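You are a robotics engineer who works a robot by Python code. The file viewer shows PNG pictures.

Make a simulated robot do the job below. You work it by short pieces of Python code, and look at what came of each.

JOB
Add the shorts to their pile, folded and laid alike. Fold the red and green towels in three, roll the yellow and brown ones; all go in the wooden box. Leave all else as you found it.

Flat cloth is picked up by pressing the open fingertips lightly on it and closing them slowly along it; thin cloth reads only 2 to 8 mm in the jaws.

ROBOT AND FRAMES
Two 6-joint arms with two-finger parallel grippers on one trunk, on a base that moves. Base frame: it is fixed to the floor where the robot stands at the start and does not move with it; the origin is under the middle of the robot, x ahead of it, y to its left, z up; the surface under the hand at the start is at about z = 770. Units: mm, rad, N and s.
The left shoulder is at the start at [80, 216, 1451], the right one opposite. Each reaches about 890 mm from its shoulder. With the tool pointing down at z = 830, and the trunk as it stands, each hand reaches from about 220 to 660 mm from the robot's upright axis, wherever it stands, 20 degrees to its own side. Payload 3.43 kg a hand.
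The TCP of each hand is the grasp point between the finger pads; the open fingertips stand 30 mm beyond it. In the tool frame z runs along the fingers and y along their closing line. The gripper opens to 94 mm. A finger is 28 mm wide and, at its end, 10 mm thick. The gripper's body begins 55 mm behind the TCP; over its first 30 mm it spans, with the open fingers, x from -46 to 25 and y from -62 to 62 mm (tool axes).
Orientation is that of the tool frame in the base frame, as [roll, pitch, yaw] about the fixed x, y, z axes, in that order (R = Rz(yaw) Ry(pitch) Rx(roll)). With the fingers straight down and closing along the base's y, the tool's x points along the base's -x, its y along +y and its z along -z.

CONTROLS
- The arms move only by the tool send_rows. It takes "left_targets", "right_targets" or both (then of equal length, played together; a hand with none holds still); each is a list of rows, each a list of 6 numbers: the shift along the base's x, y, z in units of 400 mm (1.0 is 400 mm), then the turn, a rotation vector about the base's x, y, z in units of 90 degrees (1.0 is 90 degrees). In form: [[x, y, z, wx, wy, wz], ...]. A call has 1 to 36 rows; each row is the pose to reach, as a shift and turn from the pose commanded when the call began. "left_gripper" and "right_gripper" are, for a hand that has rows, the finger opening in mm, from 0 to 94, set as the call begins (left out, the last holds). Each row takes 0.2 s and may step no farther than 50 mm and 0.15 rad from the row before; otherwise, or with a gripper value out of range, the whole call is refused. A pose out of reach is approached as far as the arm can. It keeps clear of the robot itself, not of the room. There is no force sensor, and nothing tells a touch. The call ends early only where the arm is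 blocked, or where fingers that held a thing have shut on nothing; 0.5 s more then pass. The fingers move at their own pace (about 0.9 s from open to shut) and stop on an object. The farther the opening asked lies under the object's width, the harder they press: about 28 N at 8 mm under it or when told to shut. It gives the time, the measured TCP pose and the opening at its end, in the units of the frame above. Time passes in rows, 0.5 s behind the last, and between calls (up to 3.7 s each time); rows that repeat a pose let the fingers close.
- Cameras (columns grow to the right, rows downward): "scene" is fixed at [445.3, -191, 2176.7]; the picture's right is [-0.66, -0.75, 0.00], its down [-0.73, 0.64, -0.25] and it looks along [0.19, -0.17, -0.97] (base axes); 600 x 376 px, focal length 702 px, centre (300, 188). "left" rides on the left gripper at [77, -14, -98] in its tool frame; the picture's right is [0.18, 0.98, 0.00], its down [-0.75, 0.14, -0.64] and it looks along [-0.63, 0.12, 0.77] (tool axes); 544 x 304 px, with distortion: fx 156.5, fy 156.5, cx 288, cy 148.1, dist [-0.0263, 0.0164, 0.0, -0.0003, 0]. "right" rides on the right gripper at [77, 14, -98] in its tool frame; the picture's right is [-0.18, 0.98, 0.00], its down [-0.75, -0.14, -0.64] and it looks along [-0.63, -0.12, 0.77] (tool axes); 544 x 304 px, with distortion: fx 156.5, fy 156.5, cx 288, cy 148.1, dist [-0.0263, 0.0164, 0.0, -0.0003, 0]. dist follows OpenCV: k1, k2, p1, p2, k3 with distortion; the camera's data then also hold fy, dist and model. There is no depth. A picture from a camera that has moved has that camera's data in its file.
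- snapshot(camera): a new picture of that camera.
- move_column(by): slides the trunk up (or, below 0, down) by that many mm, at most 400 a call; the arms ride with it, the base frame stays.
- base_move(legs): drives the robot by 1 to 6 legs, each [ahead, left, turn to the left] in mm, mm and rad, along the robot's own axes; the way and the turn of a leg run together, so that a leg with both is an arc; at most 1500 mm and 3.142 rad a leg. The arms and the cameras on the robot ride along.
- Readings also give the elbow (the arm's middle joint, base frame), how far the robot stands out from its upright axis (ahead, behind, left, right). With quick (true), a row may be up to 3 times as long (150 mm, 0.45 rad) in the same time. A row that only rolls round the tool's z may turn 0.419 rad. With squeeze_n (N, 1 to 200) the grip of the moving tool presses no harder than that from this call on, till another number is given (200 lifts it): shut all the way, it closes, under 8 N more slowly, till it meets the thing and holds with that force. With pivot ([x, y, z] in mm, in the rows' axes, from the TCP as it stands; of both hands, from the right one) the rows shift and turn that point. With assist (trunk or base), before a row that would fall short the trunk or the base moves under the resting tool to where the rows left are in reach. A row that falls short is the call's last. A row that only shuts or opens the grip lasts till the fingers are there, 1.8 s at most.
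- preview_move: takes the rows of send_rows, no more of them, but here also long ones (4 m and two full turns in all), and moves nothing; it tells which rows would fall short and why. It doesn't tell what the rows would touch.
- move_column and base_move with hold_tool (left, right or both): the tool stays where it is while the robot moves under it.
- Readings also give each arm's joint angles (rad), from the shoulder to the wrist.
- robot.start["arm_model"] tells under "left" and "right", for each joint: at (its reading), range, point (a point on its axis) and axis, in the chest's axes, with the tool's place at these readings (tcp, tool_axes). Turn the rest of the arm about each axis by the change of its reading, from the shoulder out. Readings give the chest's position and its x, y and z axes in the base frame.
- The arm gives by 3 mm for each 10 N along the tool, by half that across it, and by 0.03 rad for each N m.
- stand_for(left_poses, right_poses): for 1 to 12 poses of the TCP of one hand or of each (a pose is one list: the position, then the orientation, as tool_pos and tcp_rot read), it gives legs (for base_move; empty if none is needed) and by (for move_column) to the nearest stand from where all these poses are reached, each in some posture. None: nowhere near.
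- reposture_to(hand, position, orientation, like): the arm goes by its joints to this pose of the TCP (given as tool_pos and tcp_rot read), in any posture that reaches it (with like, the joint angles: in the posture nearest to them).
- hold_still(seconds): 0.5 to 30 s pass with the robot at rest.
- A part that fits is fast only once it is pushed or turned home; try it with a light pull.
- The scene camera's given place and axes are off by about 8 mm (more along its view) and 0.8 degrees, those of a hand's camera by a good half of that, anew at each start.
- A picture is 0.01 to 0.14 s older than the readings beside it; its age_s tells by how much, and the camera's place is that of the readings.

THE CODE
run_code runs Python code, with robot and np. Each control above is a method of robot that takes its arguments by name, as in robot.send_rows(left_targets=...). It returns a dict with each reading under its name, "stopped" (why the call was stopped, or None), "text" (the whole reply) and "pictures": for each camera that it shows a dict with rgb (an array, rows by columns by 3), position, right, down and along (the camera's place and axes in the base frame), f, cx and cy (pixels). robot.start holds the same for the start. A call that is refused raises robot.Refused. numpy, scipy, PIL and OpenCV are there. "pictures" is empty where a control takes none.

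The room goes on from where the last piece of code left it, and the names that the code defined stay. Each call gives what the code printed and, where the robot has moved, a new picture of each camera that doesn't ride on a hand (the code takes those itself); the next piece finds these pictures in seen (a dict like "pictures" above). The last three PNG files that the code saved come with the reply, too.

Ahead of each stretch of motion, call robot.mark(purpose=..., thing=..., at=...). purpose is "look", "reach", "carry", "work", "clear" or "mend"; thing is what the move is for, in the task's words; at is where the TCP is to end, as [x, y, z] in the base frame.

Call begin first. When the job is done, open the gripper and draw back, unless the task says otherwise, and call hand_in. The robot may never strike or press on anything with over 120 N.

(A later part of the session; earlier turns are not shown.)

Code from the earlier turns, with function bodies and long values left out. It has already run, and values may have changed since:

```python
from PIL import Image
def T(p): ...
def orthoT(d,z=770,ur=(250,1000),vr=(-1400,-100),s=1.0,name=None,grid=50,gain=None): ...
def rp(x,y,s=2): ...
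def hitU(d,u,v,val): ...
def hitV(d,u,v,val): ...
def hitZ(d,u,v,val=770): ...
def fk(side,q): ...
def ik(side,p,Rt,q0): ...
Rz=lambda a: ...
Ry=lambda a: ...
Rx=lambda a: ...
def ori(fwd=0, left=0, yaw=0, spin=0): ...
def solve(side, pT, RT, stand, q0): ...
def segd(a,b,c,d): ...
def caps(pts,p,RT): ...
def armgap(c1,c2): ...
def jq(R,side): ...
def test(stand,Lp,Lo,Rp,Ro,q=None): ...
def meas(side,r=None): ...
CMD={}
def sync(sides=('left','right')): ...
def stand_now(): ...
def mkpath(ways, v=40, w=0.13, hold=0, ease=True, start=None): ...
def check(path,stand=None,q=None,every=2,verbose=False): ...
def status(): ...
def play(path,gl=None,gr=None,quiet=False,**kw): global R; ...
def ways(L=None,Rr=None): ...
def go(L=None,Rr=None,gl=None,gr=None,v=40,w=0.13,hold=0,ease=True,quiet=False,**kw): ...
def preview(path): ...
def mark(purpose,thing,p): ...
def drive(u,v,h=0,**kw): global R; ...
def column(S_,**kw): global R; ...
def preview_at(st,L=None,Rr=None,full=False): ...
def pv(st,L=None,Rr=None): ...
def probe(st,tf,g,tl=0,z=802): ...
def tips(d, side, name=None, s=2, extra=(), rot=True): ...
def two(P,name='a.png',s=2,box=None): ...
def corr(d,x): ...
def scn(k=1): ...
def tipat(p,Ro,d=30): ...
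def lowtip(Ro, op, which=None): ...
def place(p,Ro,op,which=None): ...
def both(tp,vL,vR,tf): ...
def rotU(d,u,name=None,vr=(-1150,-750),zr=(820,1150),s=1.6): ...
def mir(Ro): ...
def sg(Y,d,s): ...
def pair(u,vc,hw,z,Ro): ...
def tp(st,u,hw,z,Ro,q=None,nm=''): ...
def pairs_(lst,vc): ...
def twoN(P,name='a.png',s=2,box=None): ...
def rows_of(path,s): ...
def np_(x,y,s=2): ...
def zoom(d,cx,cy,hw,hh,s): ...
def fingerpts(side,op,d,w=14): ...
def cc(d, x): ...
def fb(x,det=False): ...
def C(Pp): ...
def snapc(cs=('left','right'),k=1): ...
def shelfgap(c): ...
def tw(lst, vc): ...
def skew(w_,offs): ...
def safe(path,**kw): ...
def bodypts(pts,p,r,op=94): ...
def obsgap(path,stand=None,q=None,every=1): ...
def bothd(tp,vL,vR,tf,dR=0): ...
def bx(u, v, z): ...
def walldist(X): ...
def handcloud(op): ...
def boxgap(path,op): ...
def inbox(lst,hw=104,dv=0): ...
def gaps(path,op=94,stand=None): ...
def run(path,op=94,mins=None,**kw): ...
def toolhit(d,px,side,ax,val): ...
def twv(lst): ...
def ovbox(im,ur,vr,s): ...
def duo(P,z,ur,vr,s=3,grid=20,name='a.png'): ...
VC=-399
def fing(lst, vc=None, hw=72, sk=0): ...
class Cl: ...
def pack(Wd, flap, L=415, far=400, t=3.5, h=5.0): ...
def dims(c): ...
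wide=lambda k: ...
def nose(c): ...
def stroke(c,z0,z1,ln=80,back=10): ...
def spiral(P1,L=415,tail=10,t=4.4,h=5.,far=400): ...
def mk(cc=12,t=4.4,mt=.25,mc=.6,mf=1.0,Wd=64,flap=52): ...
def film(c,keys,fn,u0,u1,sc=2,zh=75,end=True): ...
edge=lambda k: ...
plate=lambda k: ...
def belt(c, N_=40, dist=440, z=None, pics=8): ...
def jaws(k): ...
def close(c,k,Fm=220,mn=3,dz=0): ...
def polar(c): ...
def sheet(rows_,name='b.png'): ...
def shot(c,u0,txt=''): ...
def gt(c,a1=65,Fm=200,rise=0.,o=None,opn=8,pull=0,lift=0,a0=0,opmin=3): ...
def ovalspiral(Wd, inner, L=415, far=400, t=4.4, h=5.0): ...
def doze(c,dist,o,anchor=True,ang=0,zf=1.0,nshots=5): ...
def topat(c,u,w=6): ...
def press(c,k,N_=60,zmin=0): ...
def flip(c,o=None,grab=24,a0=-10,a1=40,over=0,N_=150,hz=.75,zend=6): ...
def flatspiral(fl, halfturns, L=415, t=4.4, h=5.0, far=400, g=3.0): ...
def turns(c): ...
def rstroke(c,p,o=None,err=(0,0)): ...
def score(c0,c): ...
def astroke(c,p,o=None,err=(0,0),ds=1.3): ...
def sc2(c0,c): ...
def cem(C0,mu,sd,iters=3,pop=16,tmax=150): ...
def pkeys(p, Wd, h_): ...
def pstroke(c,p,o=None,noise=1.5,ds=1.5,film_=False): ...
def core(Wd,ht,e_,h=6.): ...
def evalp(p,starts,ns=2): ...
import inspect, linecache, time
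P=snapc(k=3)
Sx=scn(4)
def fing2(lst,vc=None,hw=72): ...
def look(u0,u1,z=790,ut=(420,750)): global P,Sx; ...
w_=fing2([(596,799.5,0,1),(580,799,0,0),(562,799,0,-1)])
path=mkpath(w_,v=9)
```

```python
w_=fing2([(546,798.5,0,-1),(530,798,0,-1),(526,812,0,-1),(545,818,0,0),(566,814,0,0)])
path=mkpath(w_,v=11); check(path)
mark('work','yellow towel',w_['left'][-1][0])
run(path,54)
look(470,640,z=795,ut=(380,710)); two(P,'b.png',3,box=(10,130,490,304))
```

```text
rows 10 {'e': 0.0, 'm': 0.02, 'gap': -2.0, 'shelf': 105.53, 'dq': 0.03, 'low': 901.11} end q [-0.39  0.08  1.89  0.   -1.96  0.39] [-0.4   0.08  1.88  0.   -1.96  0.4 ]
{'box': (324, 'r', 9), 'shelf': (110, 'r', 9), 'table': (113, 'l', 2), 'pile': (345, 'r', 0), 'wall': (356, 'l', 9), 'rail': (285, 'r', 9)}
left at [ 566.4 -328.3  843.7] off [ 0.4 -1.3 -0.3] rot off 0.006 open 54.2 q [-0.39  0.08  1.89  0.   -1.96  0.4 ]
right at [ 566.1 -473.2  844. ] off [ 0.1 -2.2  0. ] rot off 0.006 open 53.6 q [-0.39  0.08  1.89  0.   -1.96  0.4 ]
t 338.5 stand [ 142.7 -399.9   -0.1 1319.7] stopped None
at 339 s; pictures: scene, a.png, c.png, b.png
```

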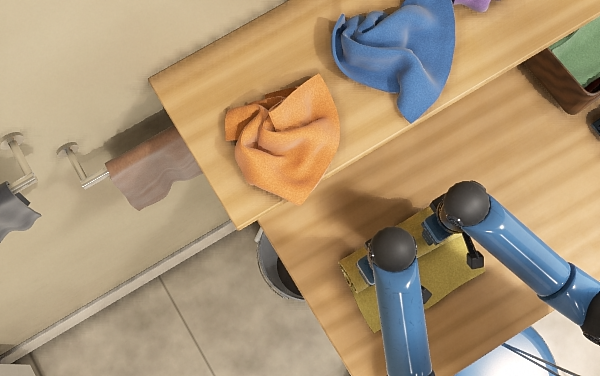

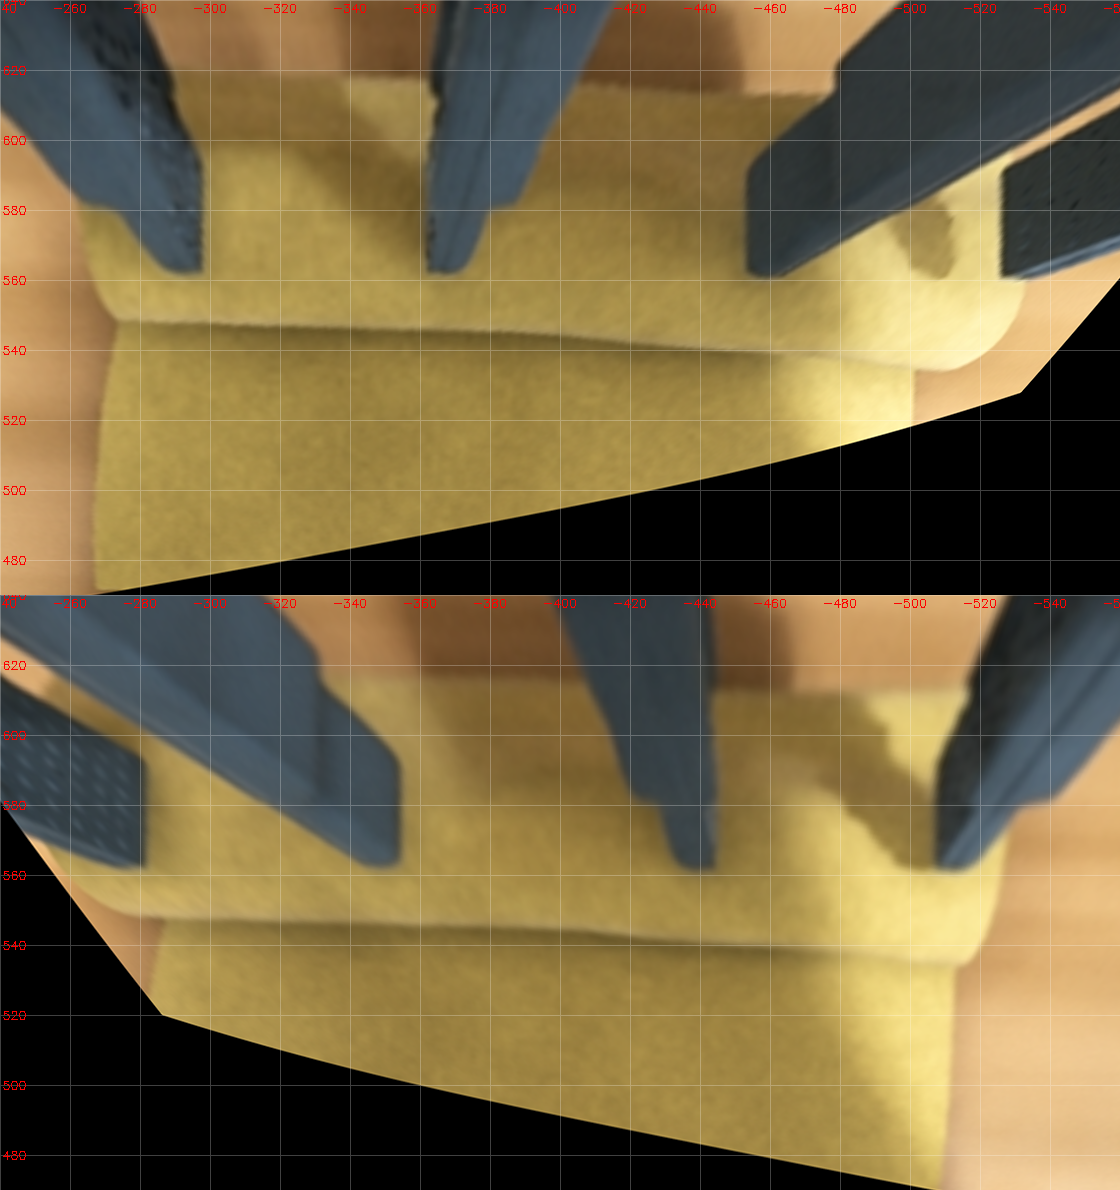

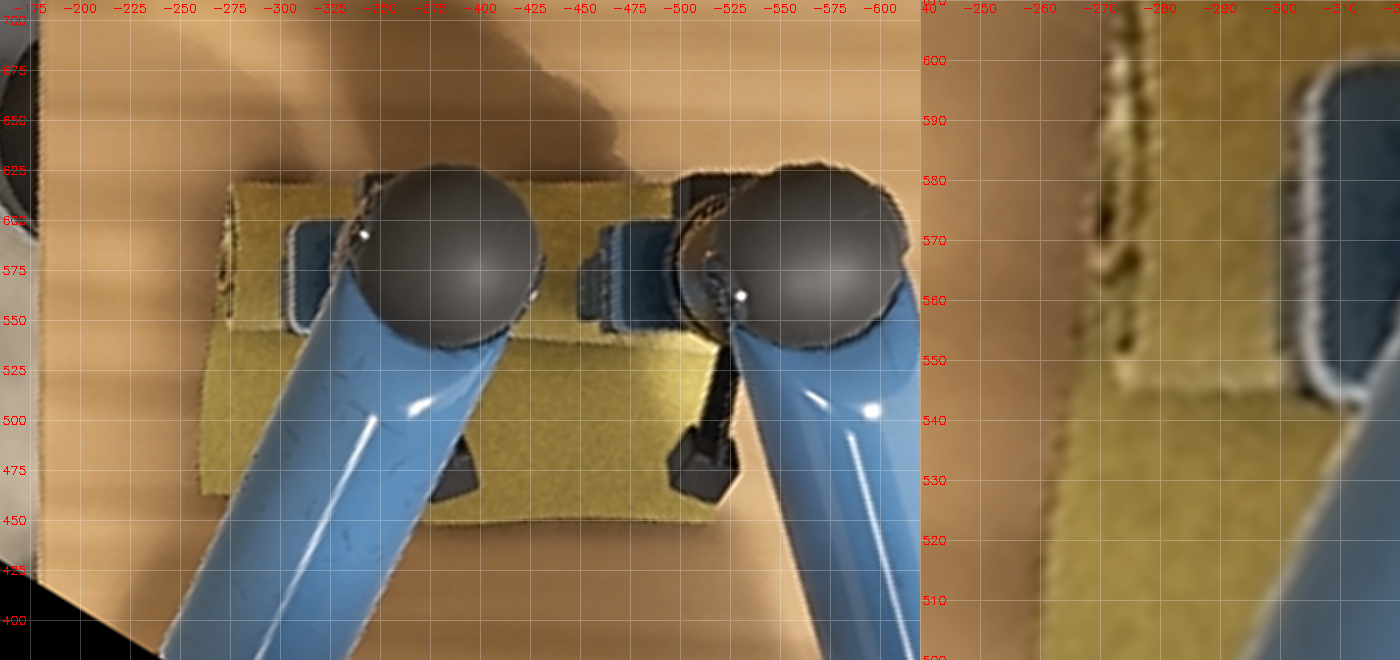

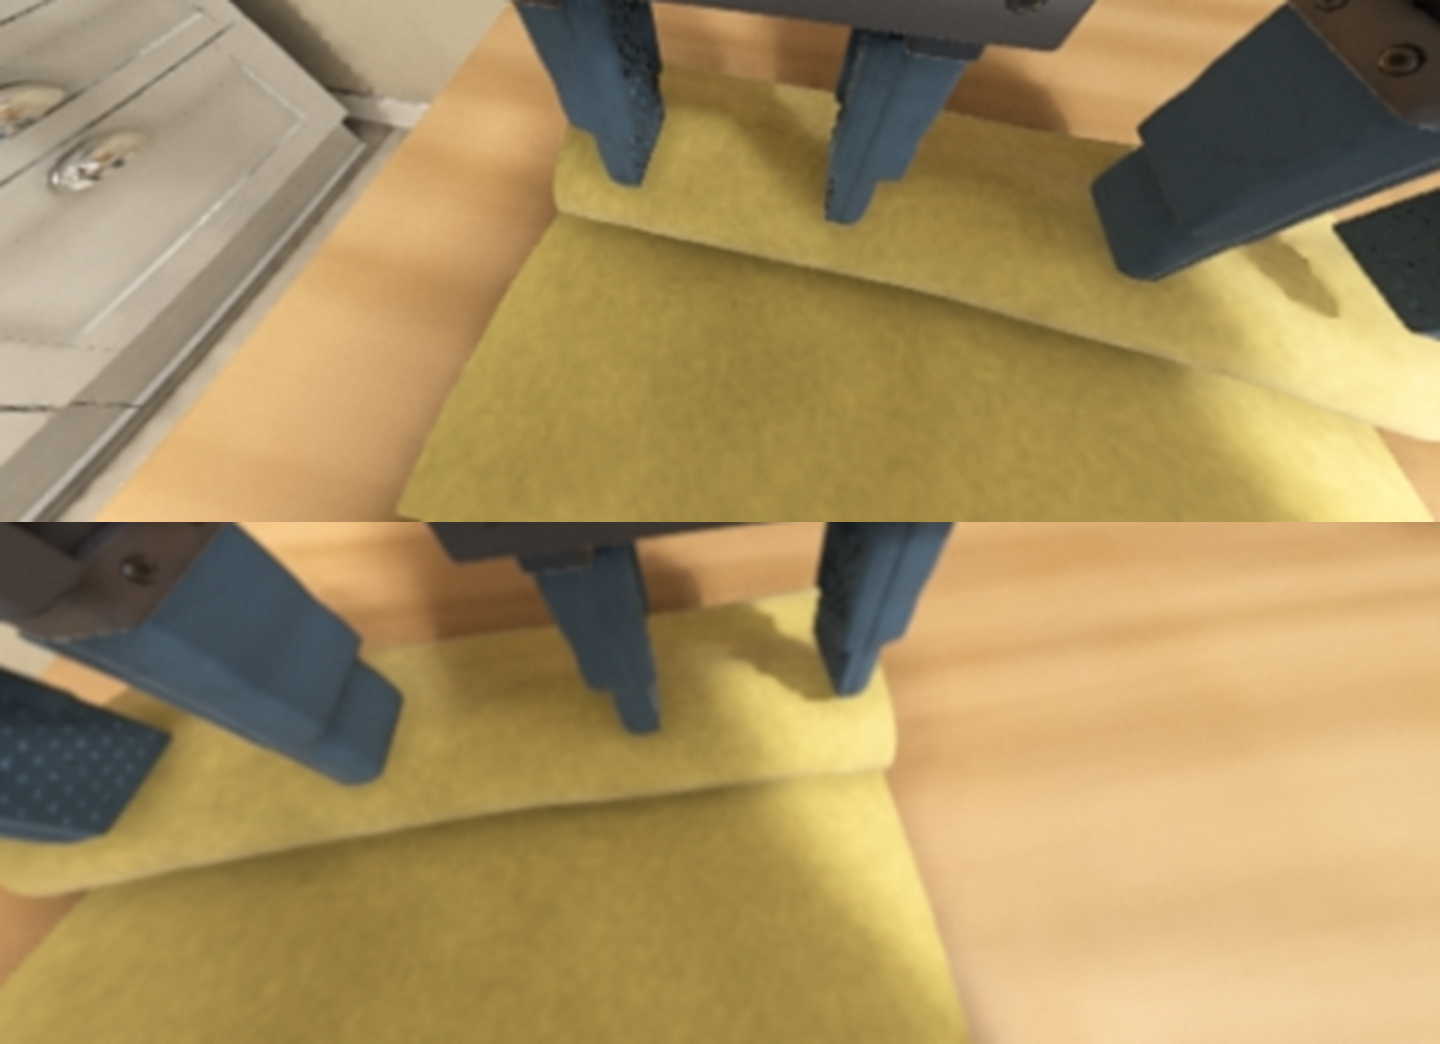

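```python
mark('work','yellow towel',CMD['left'][0])
drive(43,-400,0,hold_tool='both'); status()
w_=fing2([(600,814,1,2),(630,802,3,3),(636,784,3,3),(635,773,3,3),(626,773,3,3),(611,787,2,2),(596,797,1,1),(578,803,0,0)])
path=mkpath(w_,v=11); check(path)
mark('work','yellow towel',w_['left'][-1][0])
run(path,54)
look(480,650,z=797,ut=(380,710))
```

```text
left at [ 569.1 -328.6  843.6] off [0. 0. 0.] rot off 0.000 open 54.2 q [-0.31  0.32  1.55  0.   -1.87  0.32]
right at [ 569.2 -472.7  843.5] off [0. 0. 0.] rot off 0.000 open 53.6 q [-0.31  0.33  1.55  0.   -1.87  0.32]
t 341.2 stand [  46.2 -399.8   -0.1 1319.7] stopped None
left at [ 569.1 -328.6  843.6] off [0. 0. 0.] rot off 0.000 open 54.2 q [-0.31  0.32  1.55  0.   -1.87  0.32]
right at [ 569.2 -472.7  843.5] off [0. 0. 0.] rot off 0.000 open 53.6 q [-0.31  0.33  1.55  0.   -1.87  0.32]
t 341.2 stand [  46.2 -399.8   -0.1 1319.7] stopped None
rows 17 {'e': 0.0, 'm': 0.14, 'gap': -2.0, 'shelf': 78.2, 'dq': 0.05, 'low': 873.96} end q [-0.3   0.35  1.49  0.   -1.83  0.31] [-0.31  0.35  1.48  0.   -1.83  0.31]
{'box': (320, 'r', 9), 'shelf': (82, 'l', 4), 'table': (87, 'r', 9), 'pile': (343, 'r', 10), 'wall': (289, 'l', 8), 'rail': (233, 'l', 7)}
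left at [ 577.8 -327.2  833.2] off [-0.2 -0.2  0.2] rot off 0.003 open 54.2 q [-0.3   0.35  1.49  0.   -1.83  0.31]
right at [ 577.3 -471.2  833.7] off [-0.7 -0.2  0.7] rot off 0.008 open 53.6 q [-0.31  0.35  1.49 -0.   -1.83  0.31]
t 345.0 stand [  45.3 -399.8   -0.1 1319.7] stopped None
at 345 s; pictures: scene, a.png, c.png
```

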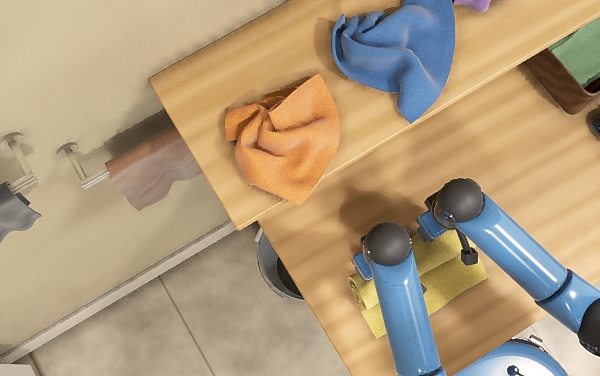

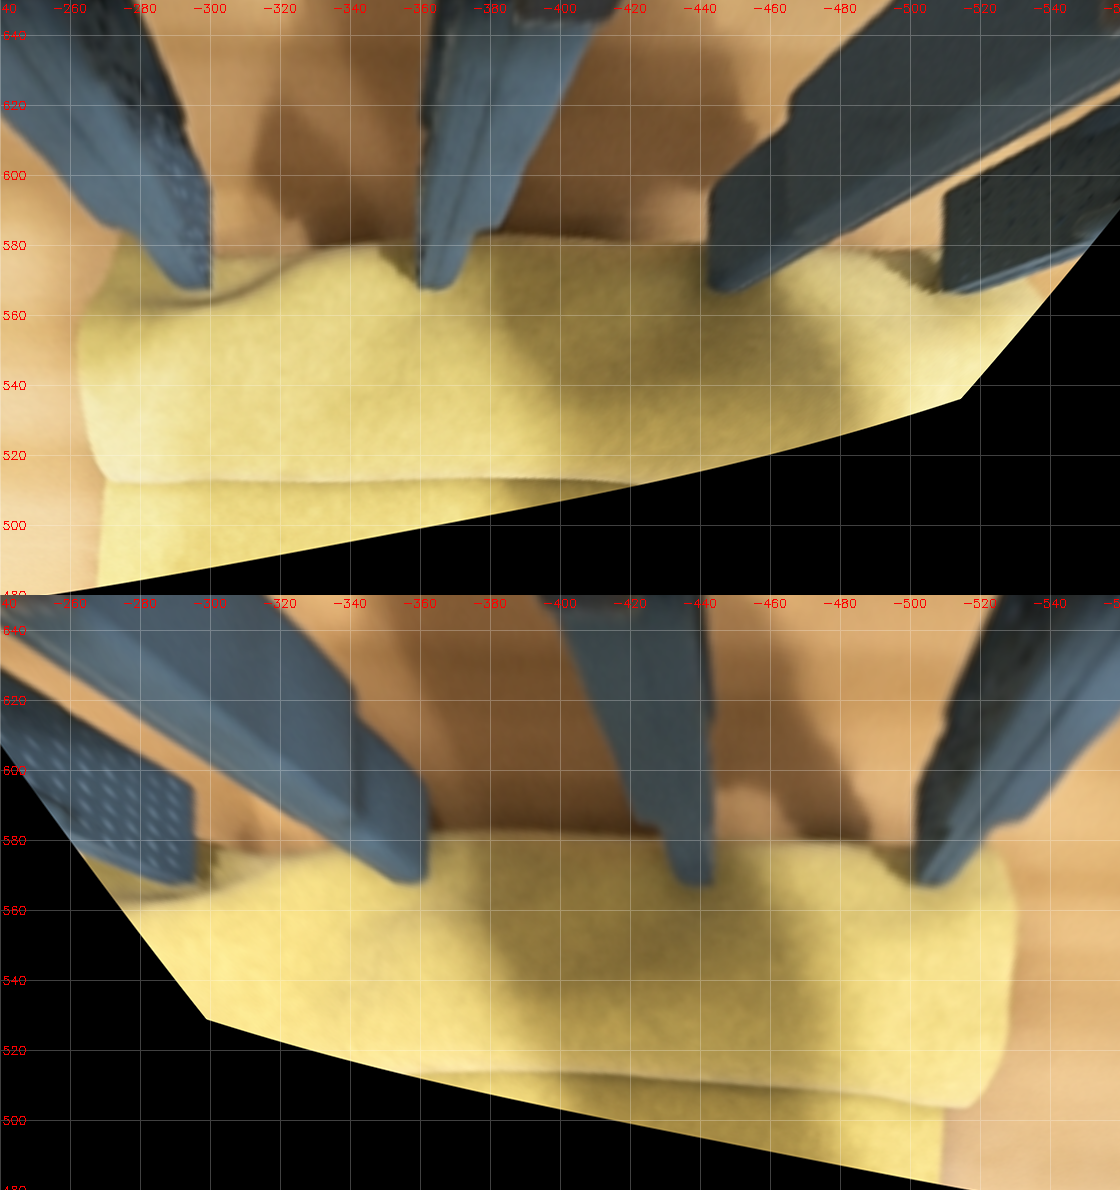

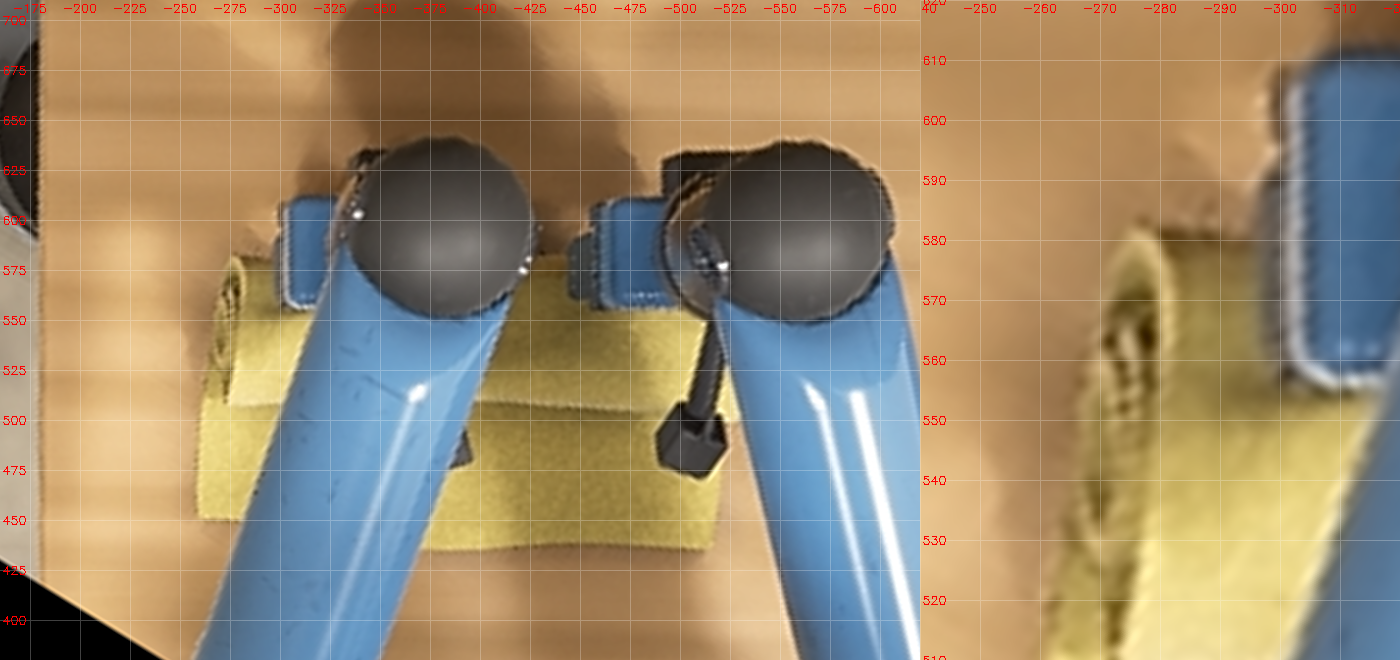

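```python
w_=fing2([(562,802.5,0,0),(540,802,0,0),(516,801.5,0,0)])
path=mkpath(w_,v=10); check(path)
mark('work','yellow towel',w_['left'][-1][0])
run(path,54)
look(440,610,z=797,ut=(340,670))
```

```text
rows 8 {'e': 0.0, 'm': 0.11, 'gap': -2.0, 'shelf': 107.92, 'dq': 0.04, 'low': 904.5} end q [-0.35  0.19  1.71  0.   -1.89  0.35] [-0.36  0.19  1.71  0.   -1.89  0.35]
{'box': (323, 'r', 0), 'shelf': (112, 'r', 0), 'table': (116, 'l', 7), 'pile': (346, 'r', 7), 'wall': (349, 'l', 0), 'rail': (280, 'r', 0)}
left at [ 515.4 -326.9  832.3] off [-0.6  0.1  0.8] rot off 0.003 open 54.2 q [-0.35  0.18  1.72  0.   -1.9   0.35]
right at [ 515.  -470.5  832.4] off [-1.   0.5  0.9] rot off 0.010 open 53.4 q [-0.36  0.18  1.72 -0.   -1.89  0.36]
t 346.9 stand [  45.1 -399.8   -0.1 1319.7] stopped None
at 347 s; pictures: scene, a.png, c.png
```

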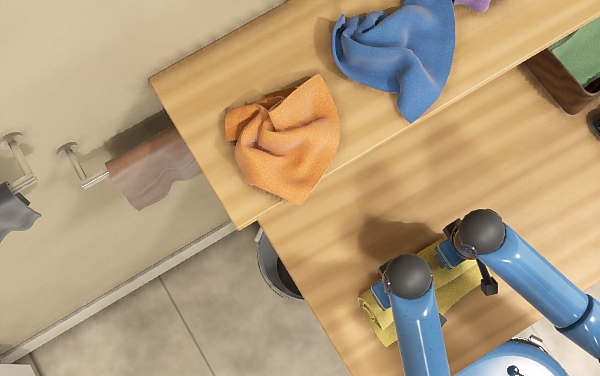

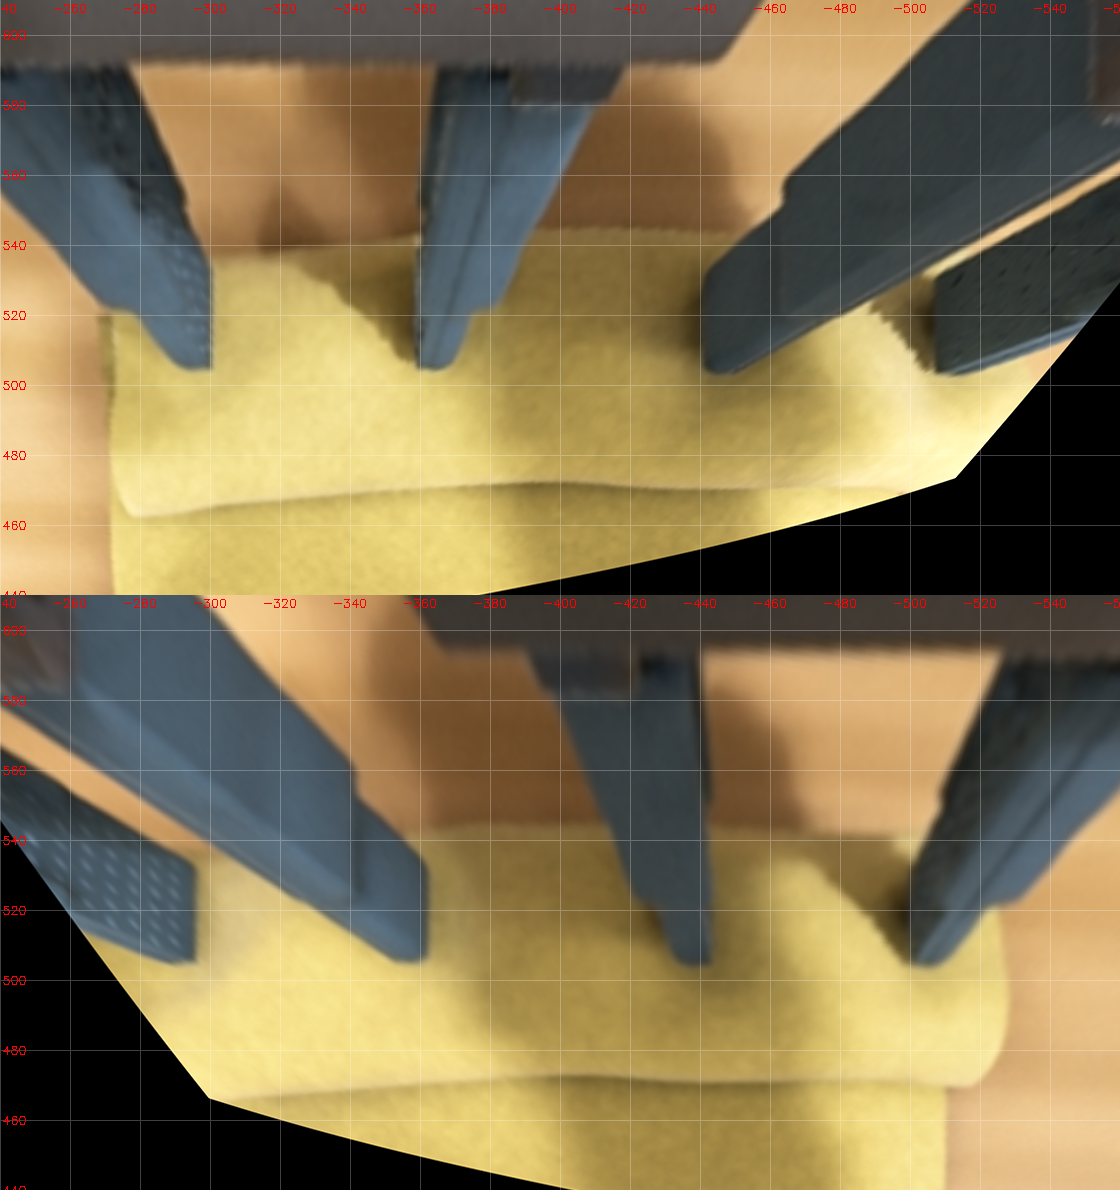

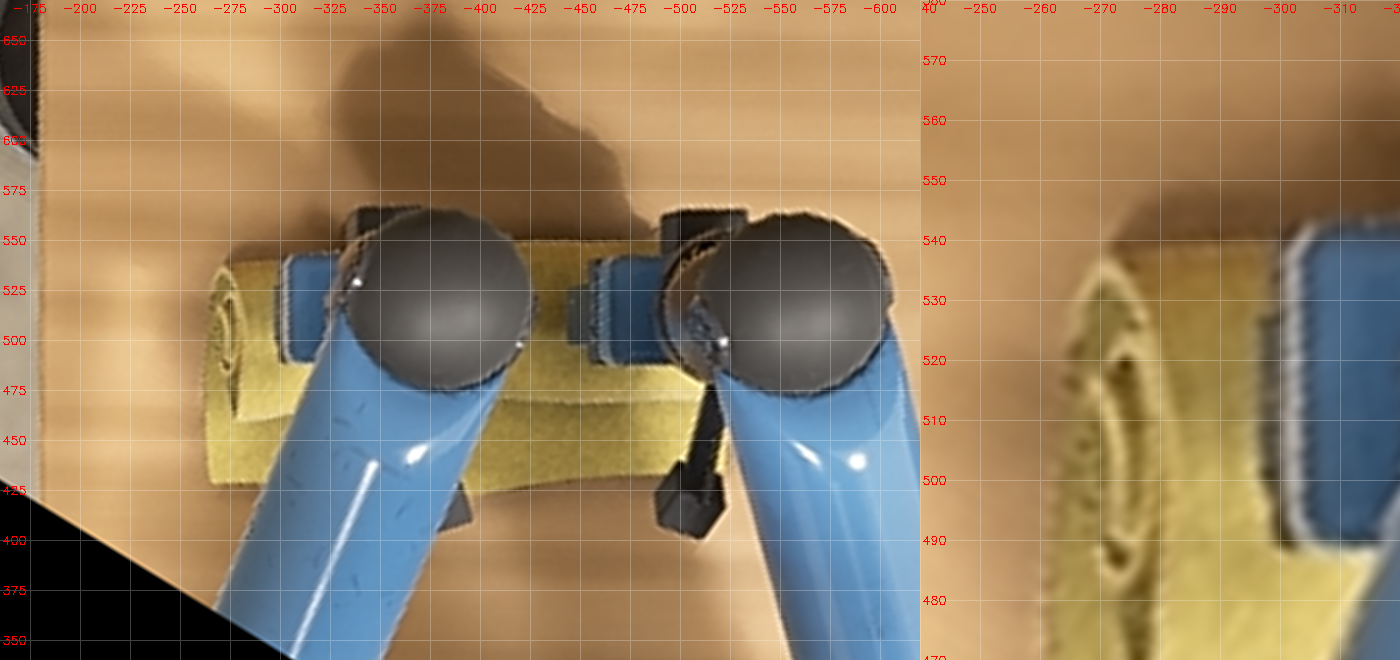

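```python
w_=fing2([(498,801.5,0,0),(480,801.5,0,0),(477,817,0,0),(500,823,0,0),(535,818,1,0)])
path=mkpath(w_,v=12); check(path)
mark('work','yellow towel',w_['left'][-1][0])
run(path,54)
look(430,600,z=797,ut=(340,670)); two(P,'b.png',3,box=(10,130,490,304))
```

```text
rows 11 {'e': 0.0, 'm': 0.03, 'gap': -2.0, 'shelf': 131.88, 'dq': 0.04, 'low': 904.5} end q [-0.34  0.23  1.7  -0.01 -1.91  0.34] [-0.34  0.24  1.69 -0.01 -1.91  0.34]
{'box': (327, 'r', 10), 'shelf': (136, 'r', 10), 'table': (116, 'l', 0), 'pile': (346, 'r', 2), 'wall': (388, 'l', 10), 'rail': (319, 'l', 10)}
left at [ 533.8 -327.   848.4] off [-0.7  0.   0.4] rot off 0.002 open 54.2 q [-0.34  0.23  1.7  -0.   -1.92  0.34]
right at [ 534.1 -471.6  848.6] off [-0.4 -0.6  0.6] rot off 0.005 open 53.6 q [-0.34  0.24  1.7  -0.   -1.92  0.34]
t 349.6 stand [  45.  -399.9   -0.1 1319.7] stopped None
at 350 s; pictures: scene, a.png, c.png, b.png
```

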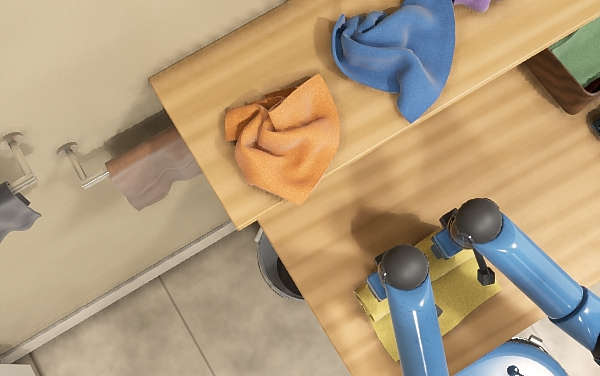

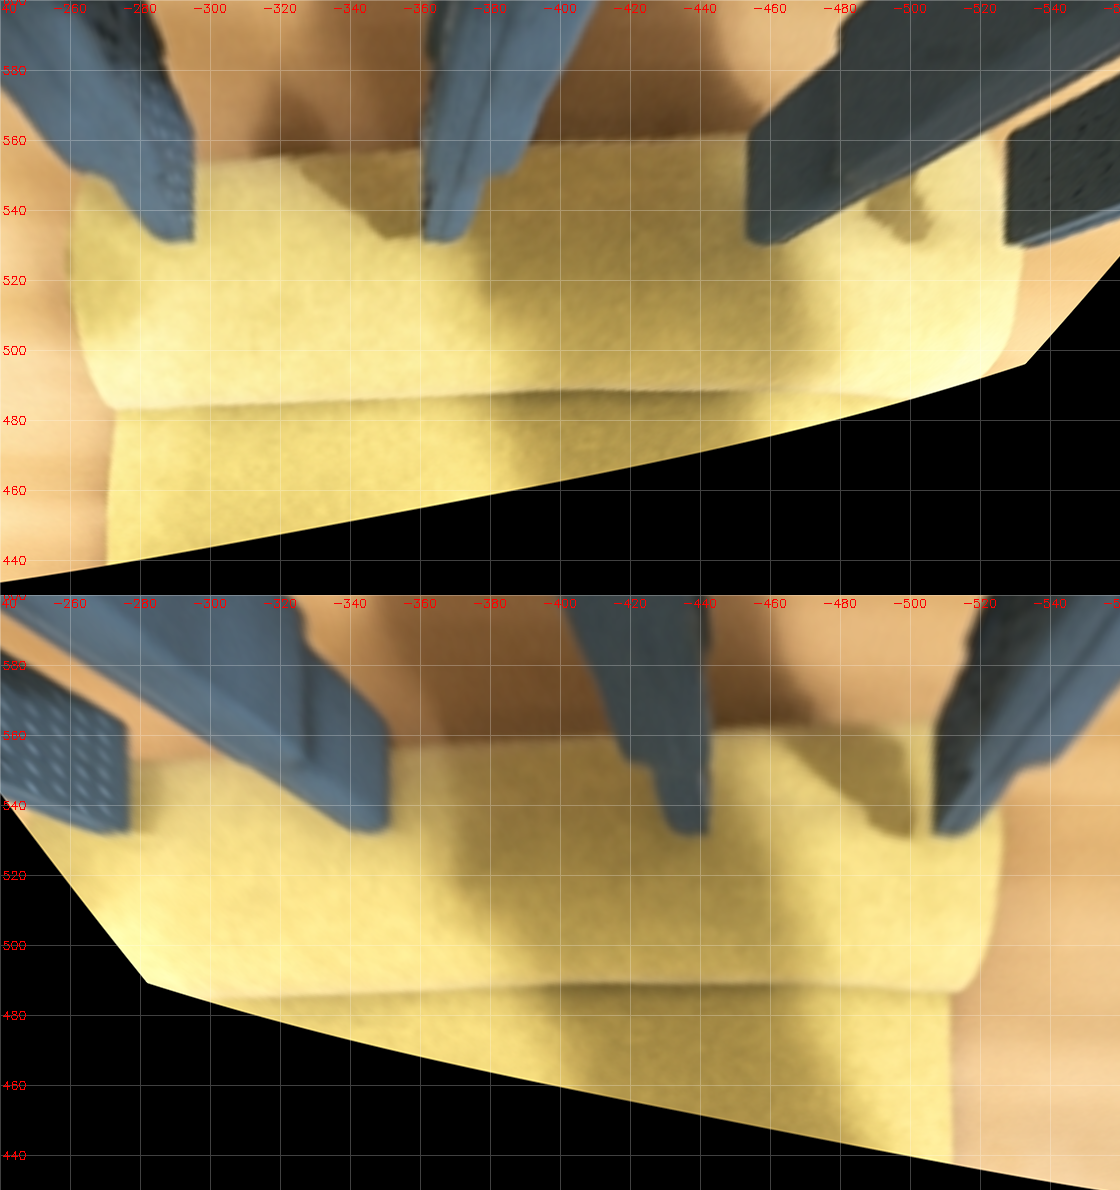

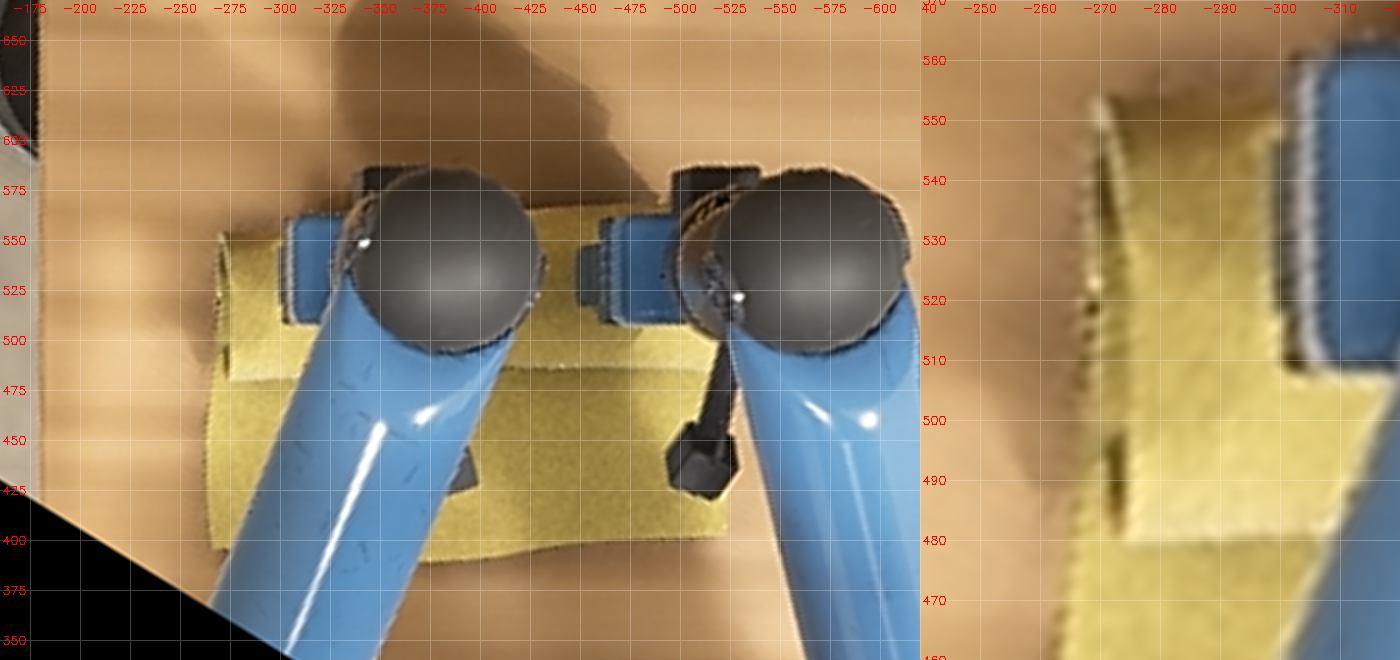

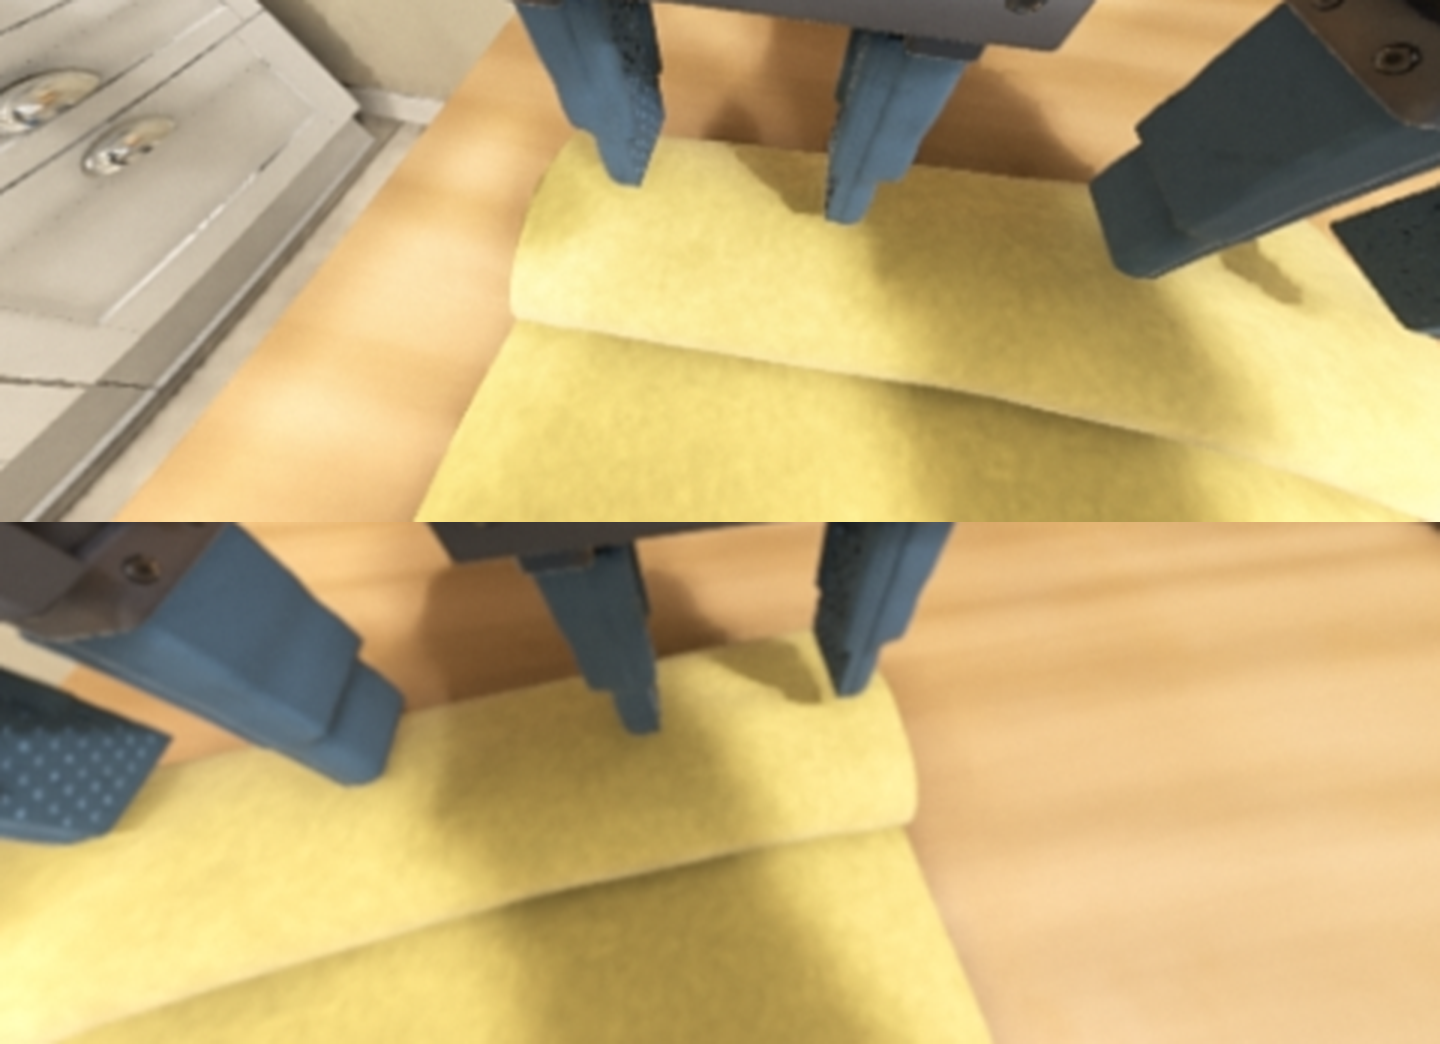

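```python
import os, multiprocessing as mp
print(os.cpu_count())
fin=lambda k:[(k[0],k[1]+25,0,14,25)]
def hist(par,film=True):
    X=pack(63,par.get('flap',40),far=773,t=par['t']); pp={k:v for k,v in par.items() if k!='flap'}
    c=Cl(X,**pp); c.settle(30); o=[];rec=[]
    def ob():
        n_,f_,h_=nose(c); rec.append((n_,f_,h_,c.X[-1,0])); o.append(shot(c,n_-15,'%.0f..%.0f h%.0f t%.0f'%rec[-1]))
    ob()
    def seg(keys): c.move(keys,fin,1.5); ob()
    def lift(k): c.move([k,(k[0]-3,k[1]+16)],fin,1.5); c.settle(40); ob()
    seg([(796,3),(787,2.6),(768,14),(752,18.8),(738,19.5)]); seg([(738,19.5),(690,20)]); lift((690,20))
    d=nose(c)[1]-697
    S_=lambda L:[(a+d,b) for a,b in L]
    seg(S_([(715,3),(707,3),(688,16),(670,22.5),(650,24.5)])); seg(S_([(650,24.5),(636,29.5),(620,32),(604,32.5)])); seg(S_([(604,32.5),(596,29.5),(562,29)])); c.move(S_([(562,29),(530,28)]),fin,1.5); lift((530+d,28))
    d=nose(c)[1]-616
    seg(S_([(635,3),(626,3),(611,17),(596,27),(578,33)])); seg(S_([(578,33),(516,31.5)])); c.move(S_([(516,31.5),(480,31.5)]),fin,1.5); lift((480+d,31.5))
    return c,np.array(rec),o
real=np.array([(710,773,17,497),(669,733,20,497),(628,692,20,473),(630,697,25,473),(588,645,35,450),(556,622,33,450),(533,609,29,450),(543,616,33,450),(510,580,36,437),(470,543,31,427),(487,558,35,396)])
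t0=time.time();rows_=[];HS=[]
for par in [dict(c=9,t=4.4,mt=.25,mc=.6,mf=1.),dict(c=12.5,t=4.4,mt=.25,mc=.5,mf=1.),dict(c=15,t=4.4,mt=.25,mc=.4,mf=1.),dict(c=12.5,t=5,mt=.25,mc=.3,mf=1.)]:
    c,rec,o=hist(par);HS.append((par,c,rec));rows_.append(np.hstack(o[:6]));rows_.append(np.hstack(o[6:]))
    print(par,'tail len',(rec[:,0]-rec[:,3]).round(0),'w',(rec[:,1]-rec[:,0]).round(0),'h',rec[:,2].round(0),'tail',rec[:,3].round(0),time.time()-t0)
print('real tail len',real[:,0]-real[:,3],'w',real[:,1]-real[:,0])
sheet(rows_)
```

```text
2
{'c': 9, 't': 4.4, 'mt': 0.25, 'mc': 0.6, 'mf': 1.0} tail len [238. 228. 228. 228. 218. 218. 218. 219. 217. 217. 218.] w [67. 67. 67. 67. 66. 66. 66. 66. 66. 66. 66.] h [17. 17. 17. 17. 17. 17. 17. 17. 17. 17. 17.] tail [470. 470. 470. 470. 470. 470. 470. 470. 467. 467. 467.] 0.7989809513092041
{'c': 12.5, 't': 4.4, 'mt': 0.25, 'mc': 0.5, 'mf': 1.0} tail len [244. 228. 228. 229. 219. 219. 220. 220. 208. 209. 209.] w [65. 65. 65. 65. 66. 66. 66. 66. 69. 69. 69.] h [19. 19. 19. 19. 20. 19. 19. 19. 20. 20. 19.] tail [470. 470. 470. 470. 470. 469. 469. 469. 469. 469. 469.] 1.7571358680725098
{'c': 15, 't': 4.4, 'mt': 0.25, 'mc': 0.4, 'mf': 1.0} tail len [254. 223. 219. 245. 232. 246. 260. 276. 252. 253. 253.] w [63. 63. 65. 63. 63. 63. 63. 68. 80. 80. 79.] h [24. 23. 20. 24. 24. 24. 24. 18. 18. 18. 18.] tail [470. 465. 465. 464. 464. 464. 464. 464. 464. 464. 464.] 3.861872673034668
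{'c': 12.5, 't': 5, 'mt': 0.25, 'mc': 0.3, 'mf': 1.0} tail len [252. 235. 224. 243. 236. 249. 265. 271. 250. 250. 251.] w [65. 64. 65. 65. 64. 64. 64. 72. 82. 82. 82.] h [21. 21. 20. 21. 21. 21. 20. 17. 17. 17. 17.] tail [469. 464. 464. 464. 463. 463. 463. 463. 463. 463. 463.] 6.1457226276397705
real tail len [213 172 155 157 138 106  83  93  73  43  91] w [63 64 64 67 57 66 76 73 70 73 71]
at 350 s; pictures: b.png
```

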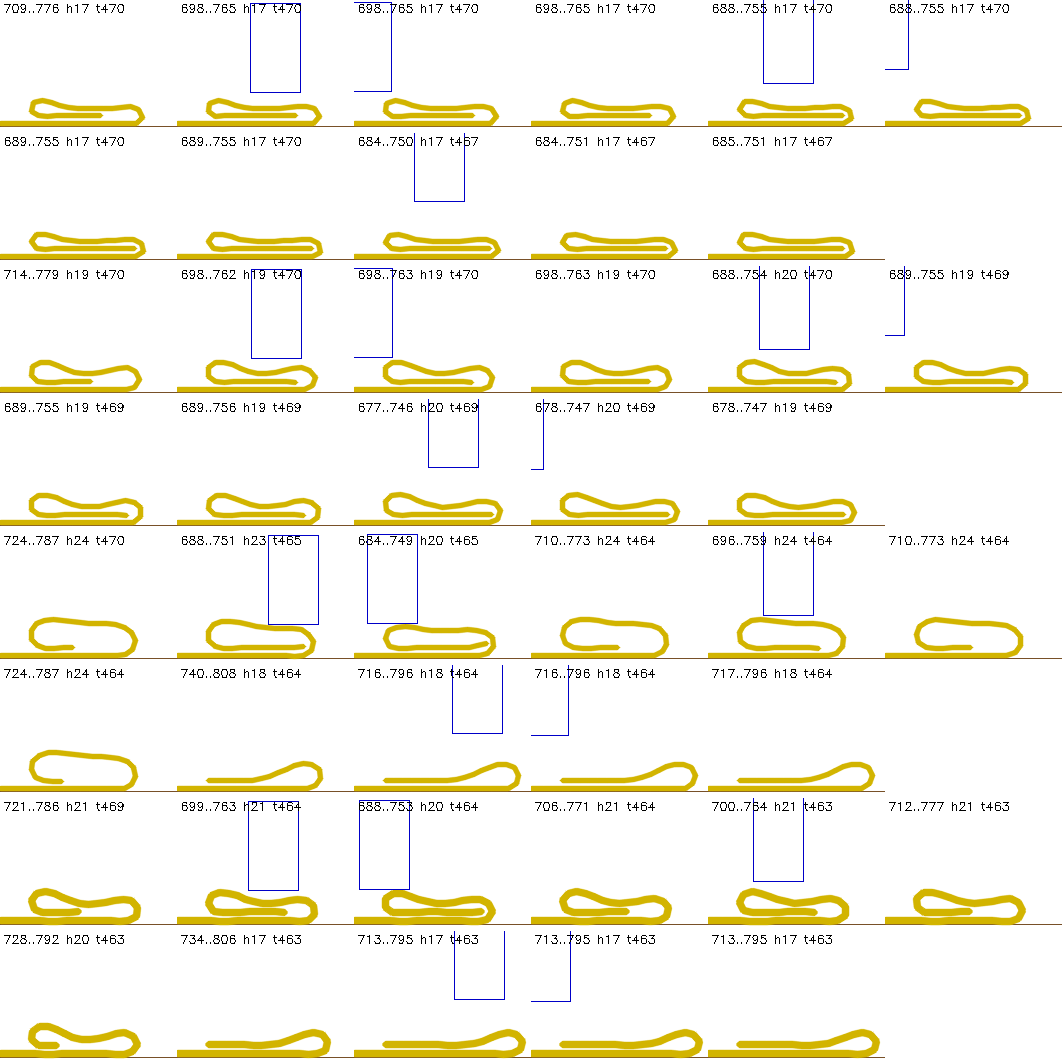

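```python
status()
Sx=scn(8)
Image.fromarray(orthoT(Sx,z=785,ur=(370,600),vr=(-330,-230),s=5,grid=10)).save('a.png')
print(T(Sx['position']) if 'position' in Sx else Sx.keys())
```

```text
left at [ 533.8 -327.   848.4] off [-0.7  0.   0.4] rot off 0.002 open 54.2 q [-0.34  0.23  1.7  -0.   -1.92  0.34]
right at [ 534.1 -471.6  848.6] off [-0.4 -0.6  0.6] rot off 0.005 open 53.6 q [-0.34  0.24  1.7  -0.   -1.92  0.34]
t 349.6 stand [  45.  -399.9   -0.1 1319.7] stopped None
[ 470.90875067 -111.75359721 2174.59670626]
at 350 s; pictures: a.png
```

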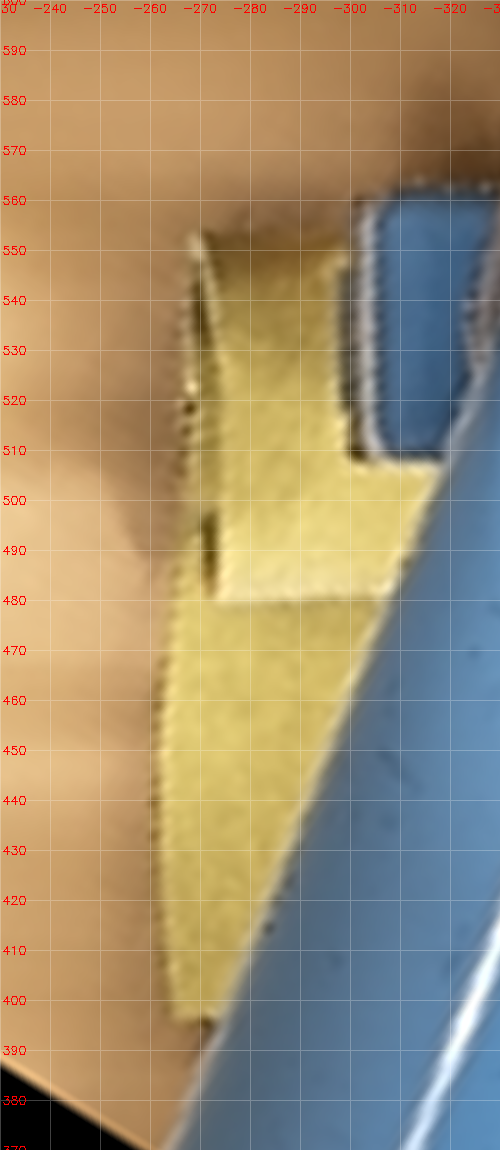

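```python
def ellsp(Wd,Ht,tail,L=415,far=400,t=4.4,h=6.,shr=1.0):
    a=Wd/2-t/2;b=Ht/2-t/2;cx=far-Wd/2;cz=Ht/2
    P=[[far-Wd-tail,t/2]];ph=np.linspace(0,8*np.pi,800)
    k=ph/2/np.pi*t*1.05
    P=np.r_[P,np.c_[cx+np.maximum(a+t/2-k*shr,5)*np.sin(ph),cz-np.maximum(b-k,2.5)*np.cos(ph)]]
    sl=np.r_[0,np.cumsum(np.linalg.norm(np.diff(P,axis=0),axis=1))];q=np.linspace(L,0,int(round(L/h))+1)
    return np.c_[np.interp(q,sl,P[:,0]),np.interp(q,sl,P[:,1])]
def st(c): n_,f_,h_=nose(c);return 'w%.0f h%.0f L%.0f t%.0f %.1f'%(f_-n_,h_,n_-c.X[-1,0],c.X[-1,0],turns(c))
def stroke(c,keys,o=None,ds=1.5):
    f_=nose(c)[1];K=[(f_+14+a,b) for a,b in keys]
    for i,(a,b) in enumerate(zip(K[:-1],K[1:])):
        c.move([a,b],fin,ds)
        if o is not None and i>0:o.append(shot(c,nose(c)[0]-15,st(c)))
    c.move([K[-1],(K[-1][0]-3,K[-1][1]+16)],fin,ds);c.settle(60)
    if o is not None:o.append(shot(c,nose(c)[0]-15,st(c)))
s3=[(5,3),(-4,3),(-19,17),(-34,27),(-52,33),(-85,32),(-114,31.5),(-150,31.5)]
t0=time.time();rows_=[];MS=[]
for cc,t_,mc,shr in [(12,4.4,.6,1),(14,5,.6,1.5),(16,5,.8,1.5),(18,5,1.,1.5),(14,5.5,.8,2),(16,5.5,.5,2)]:
    c=Cl(ellsp(66,44,95,t=t_,shr=shr),c=cc,t=t_,mt=.25,mc=mc,mf=1.2);c.settle(120);MS.append(c)
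    o=[shot(c,nose(c)[0]-15,st(c))];c1=c.copy();stroke(c1,s3,o);rows_.append(np.hstack(o));print(cc,t_,mc,st(c),'->',st(c1),time.time()-t0)
sheet(rows_)
```

```text
12 4.4 0.6 w72 h25 L94 t239 -2.0 -> w72 h25 L81 t238 -2.0 0.3679840564727783
14 5 0.6 w69 h25 L153 t239 -1.5 -> w69 h25 L143 t237 -1.5 1.5396108627319336
16 5 0.8 w68 h27 L153 t239 -1.5 -> w68 h27 L150 t235 -1.5 2.9583730697631836
18 5 1.0 w66 h31 L157 t239 -1.6 -> w66 h31 L155 t237 -1.6 4.210437774658203
14 5.5 0.8 w57 h39 L102 t242 -3.8 -> w57 h39 L84 t123 -3.6 5.08883261680603
16 5.5 0.5 w57 h40 L105 t242 -3.5 -> w56 h41 L71 t148 -3.5 6.14164662361145
at 350 s; pictures: b.png
```

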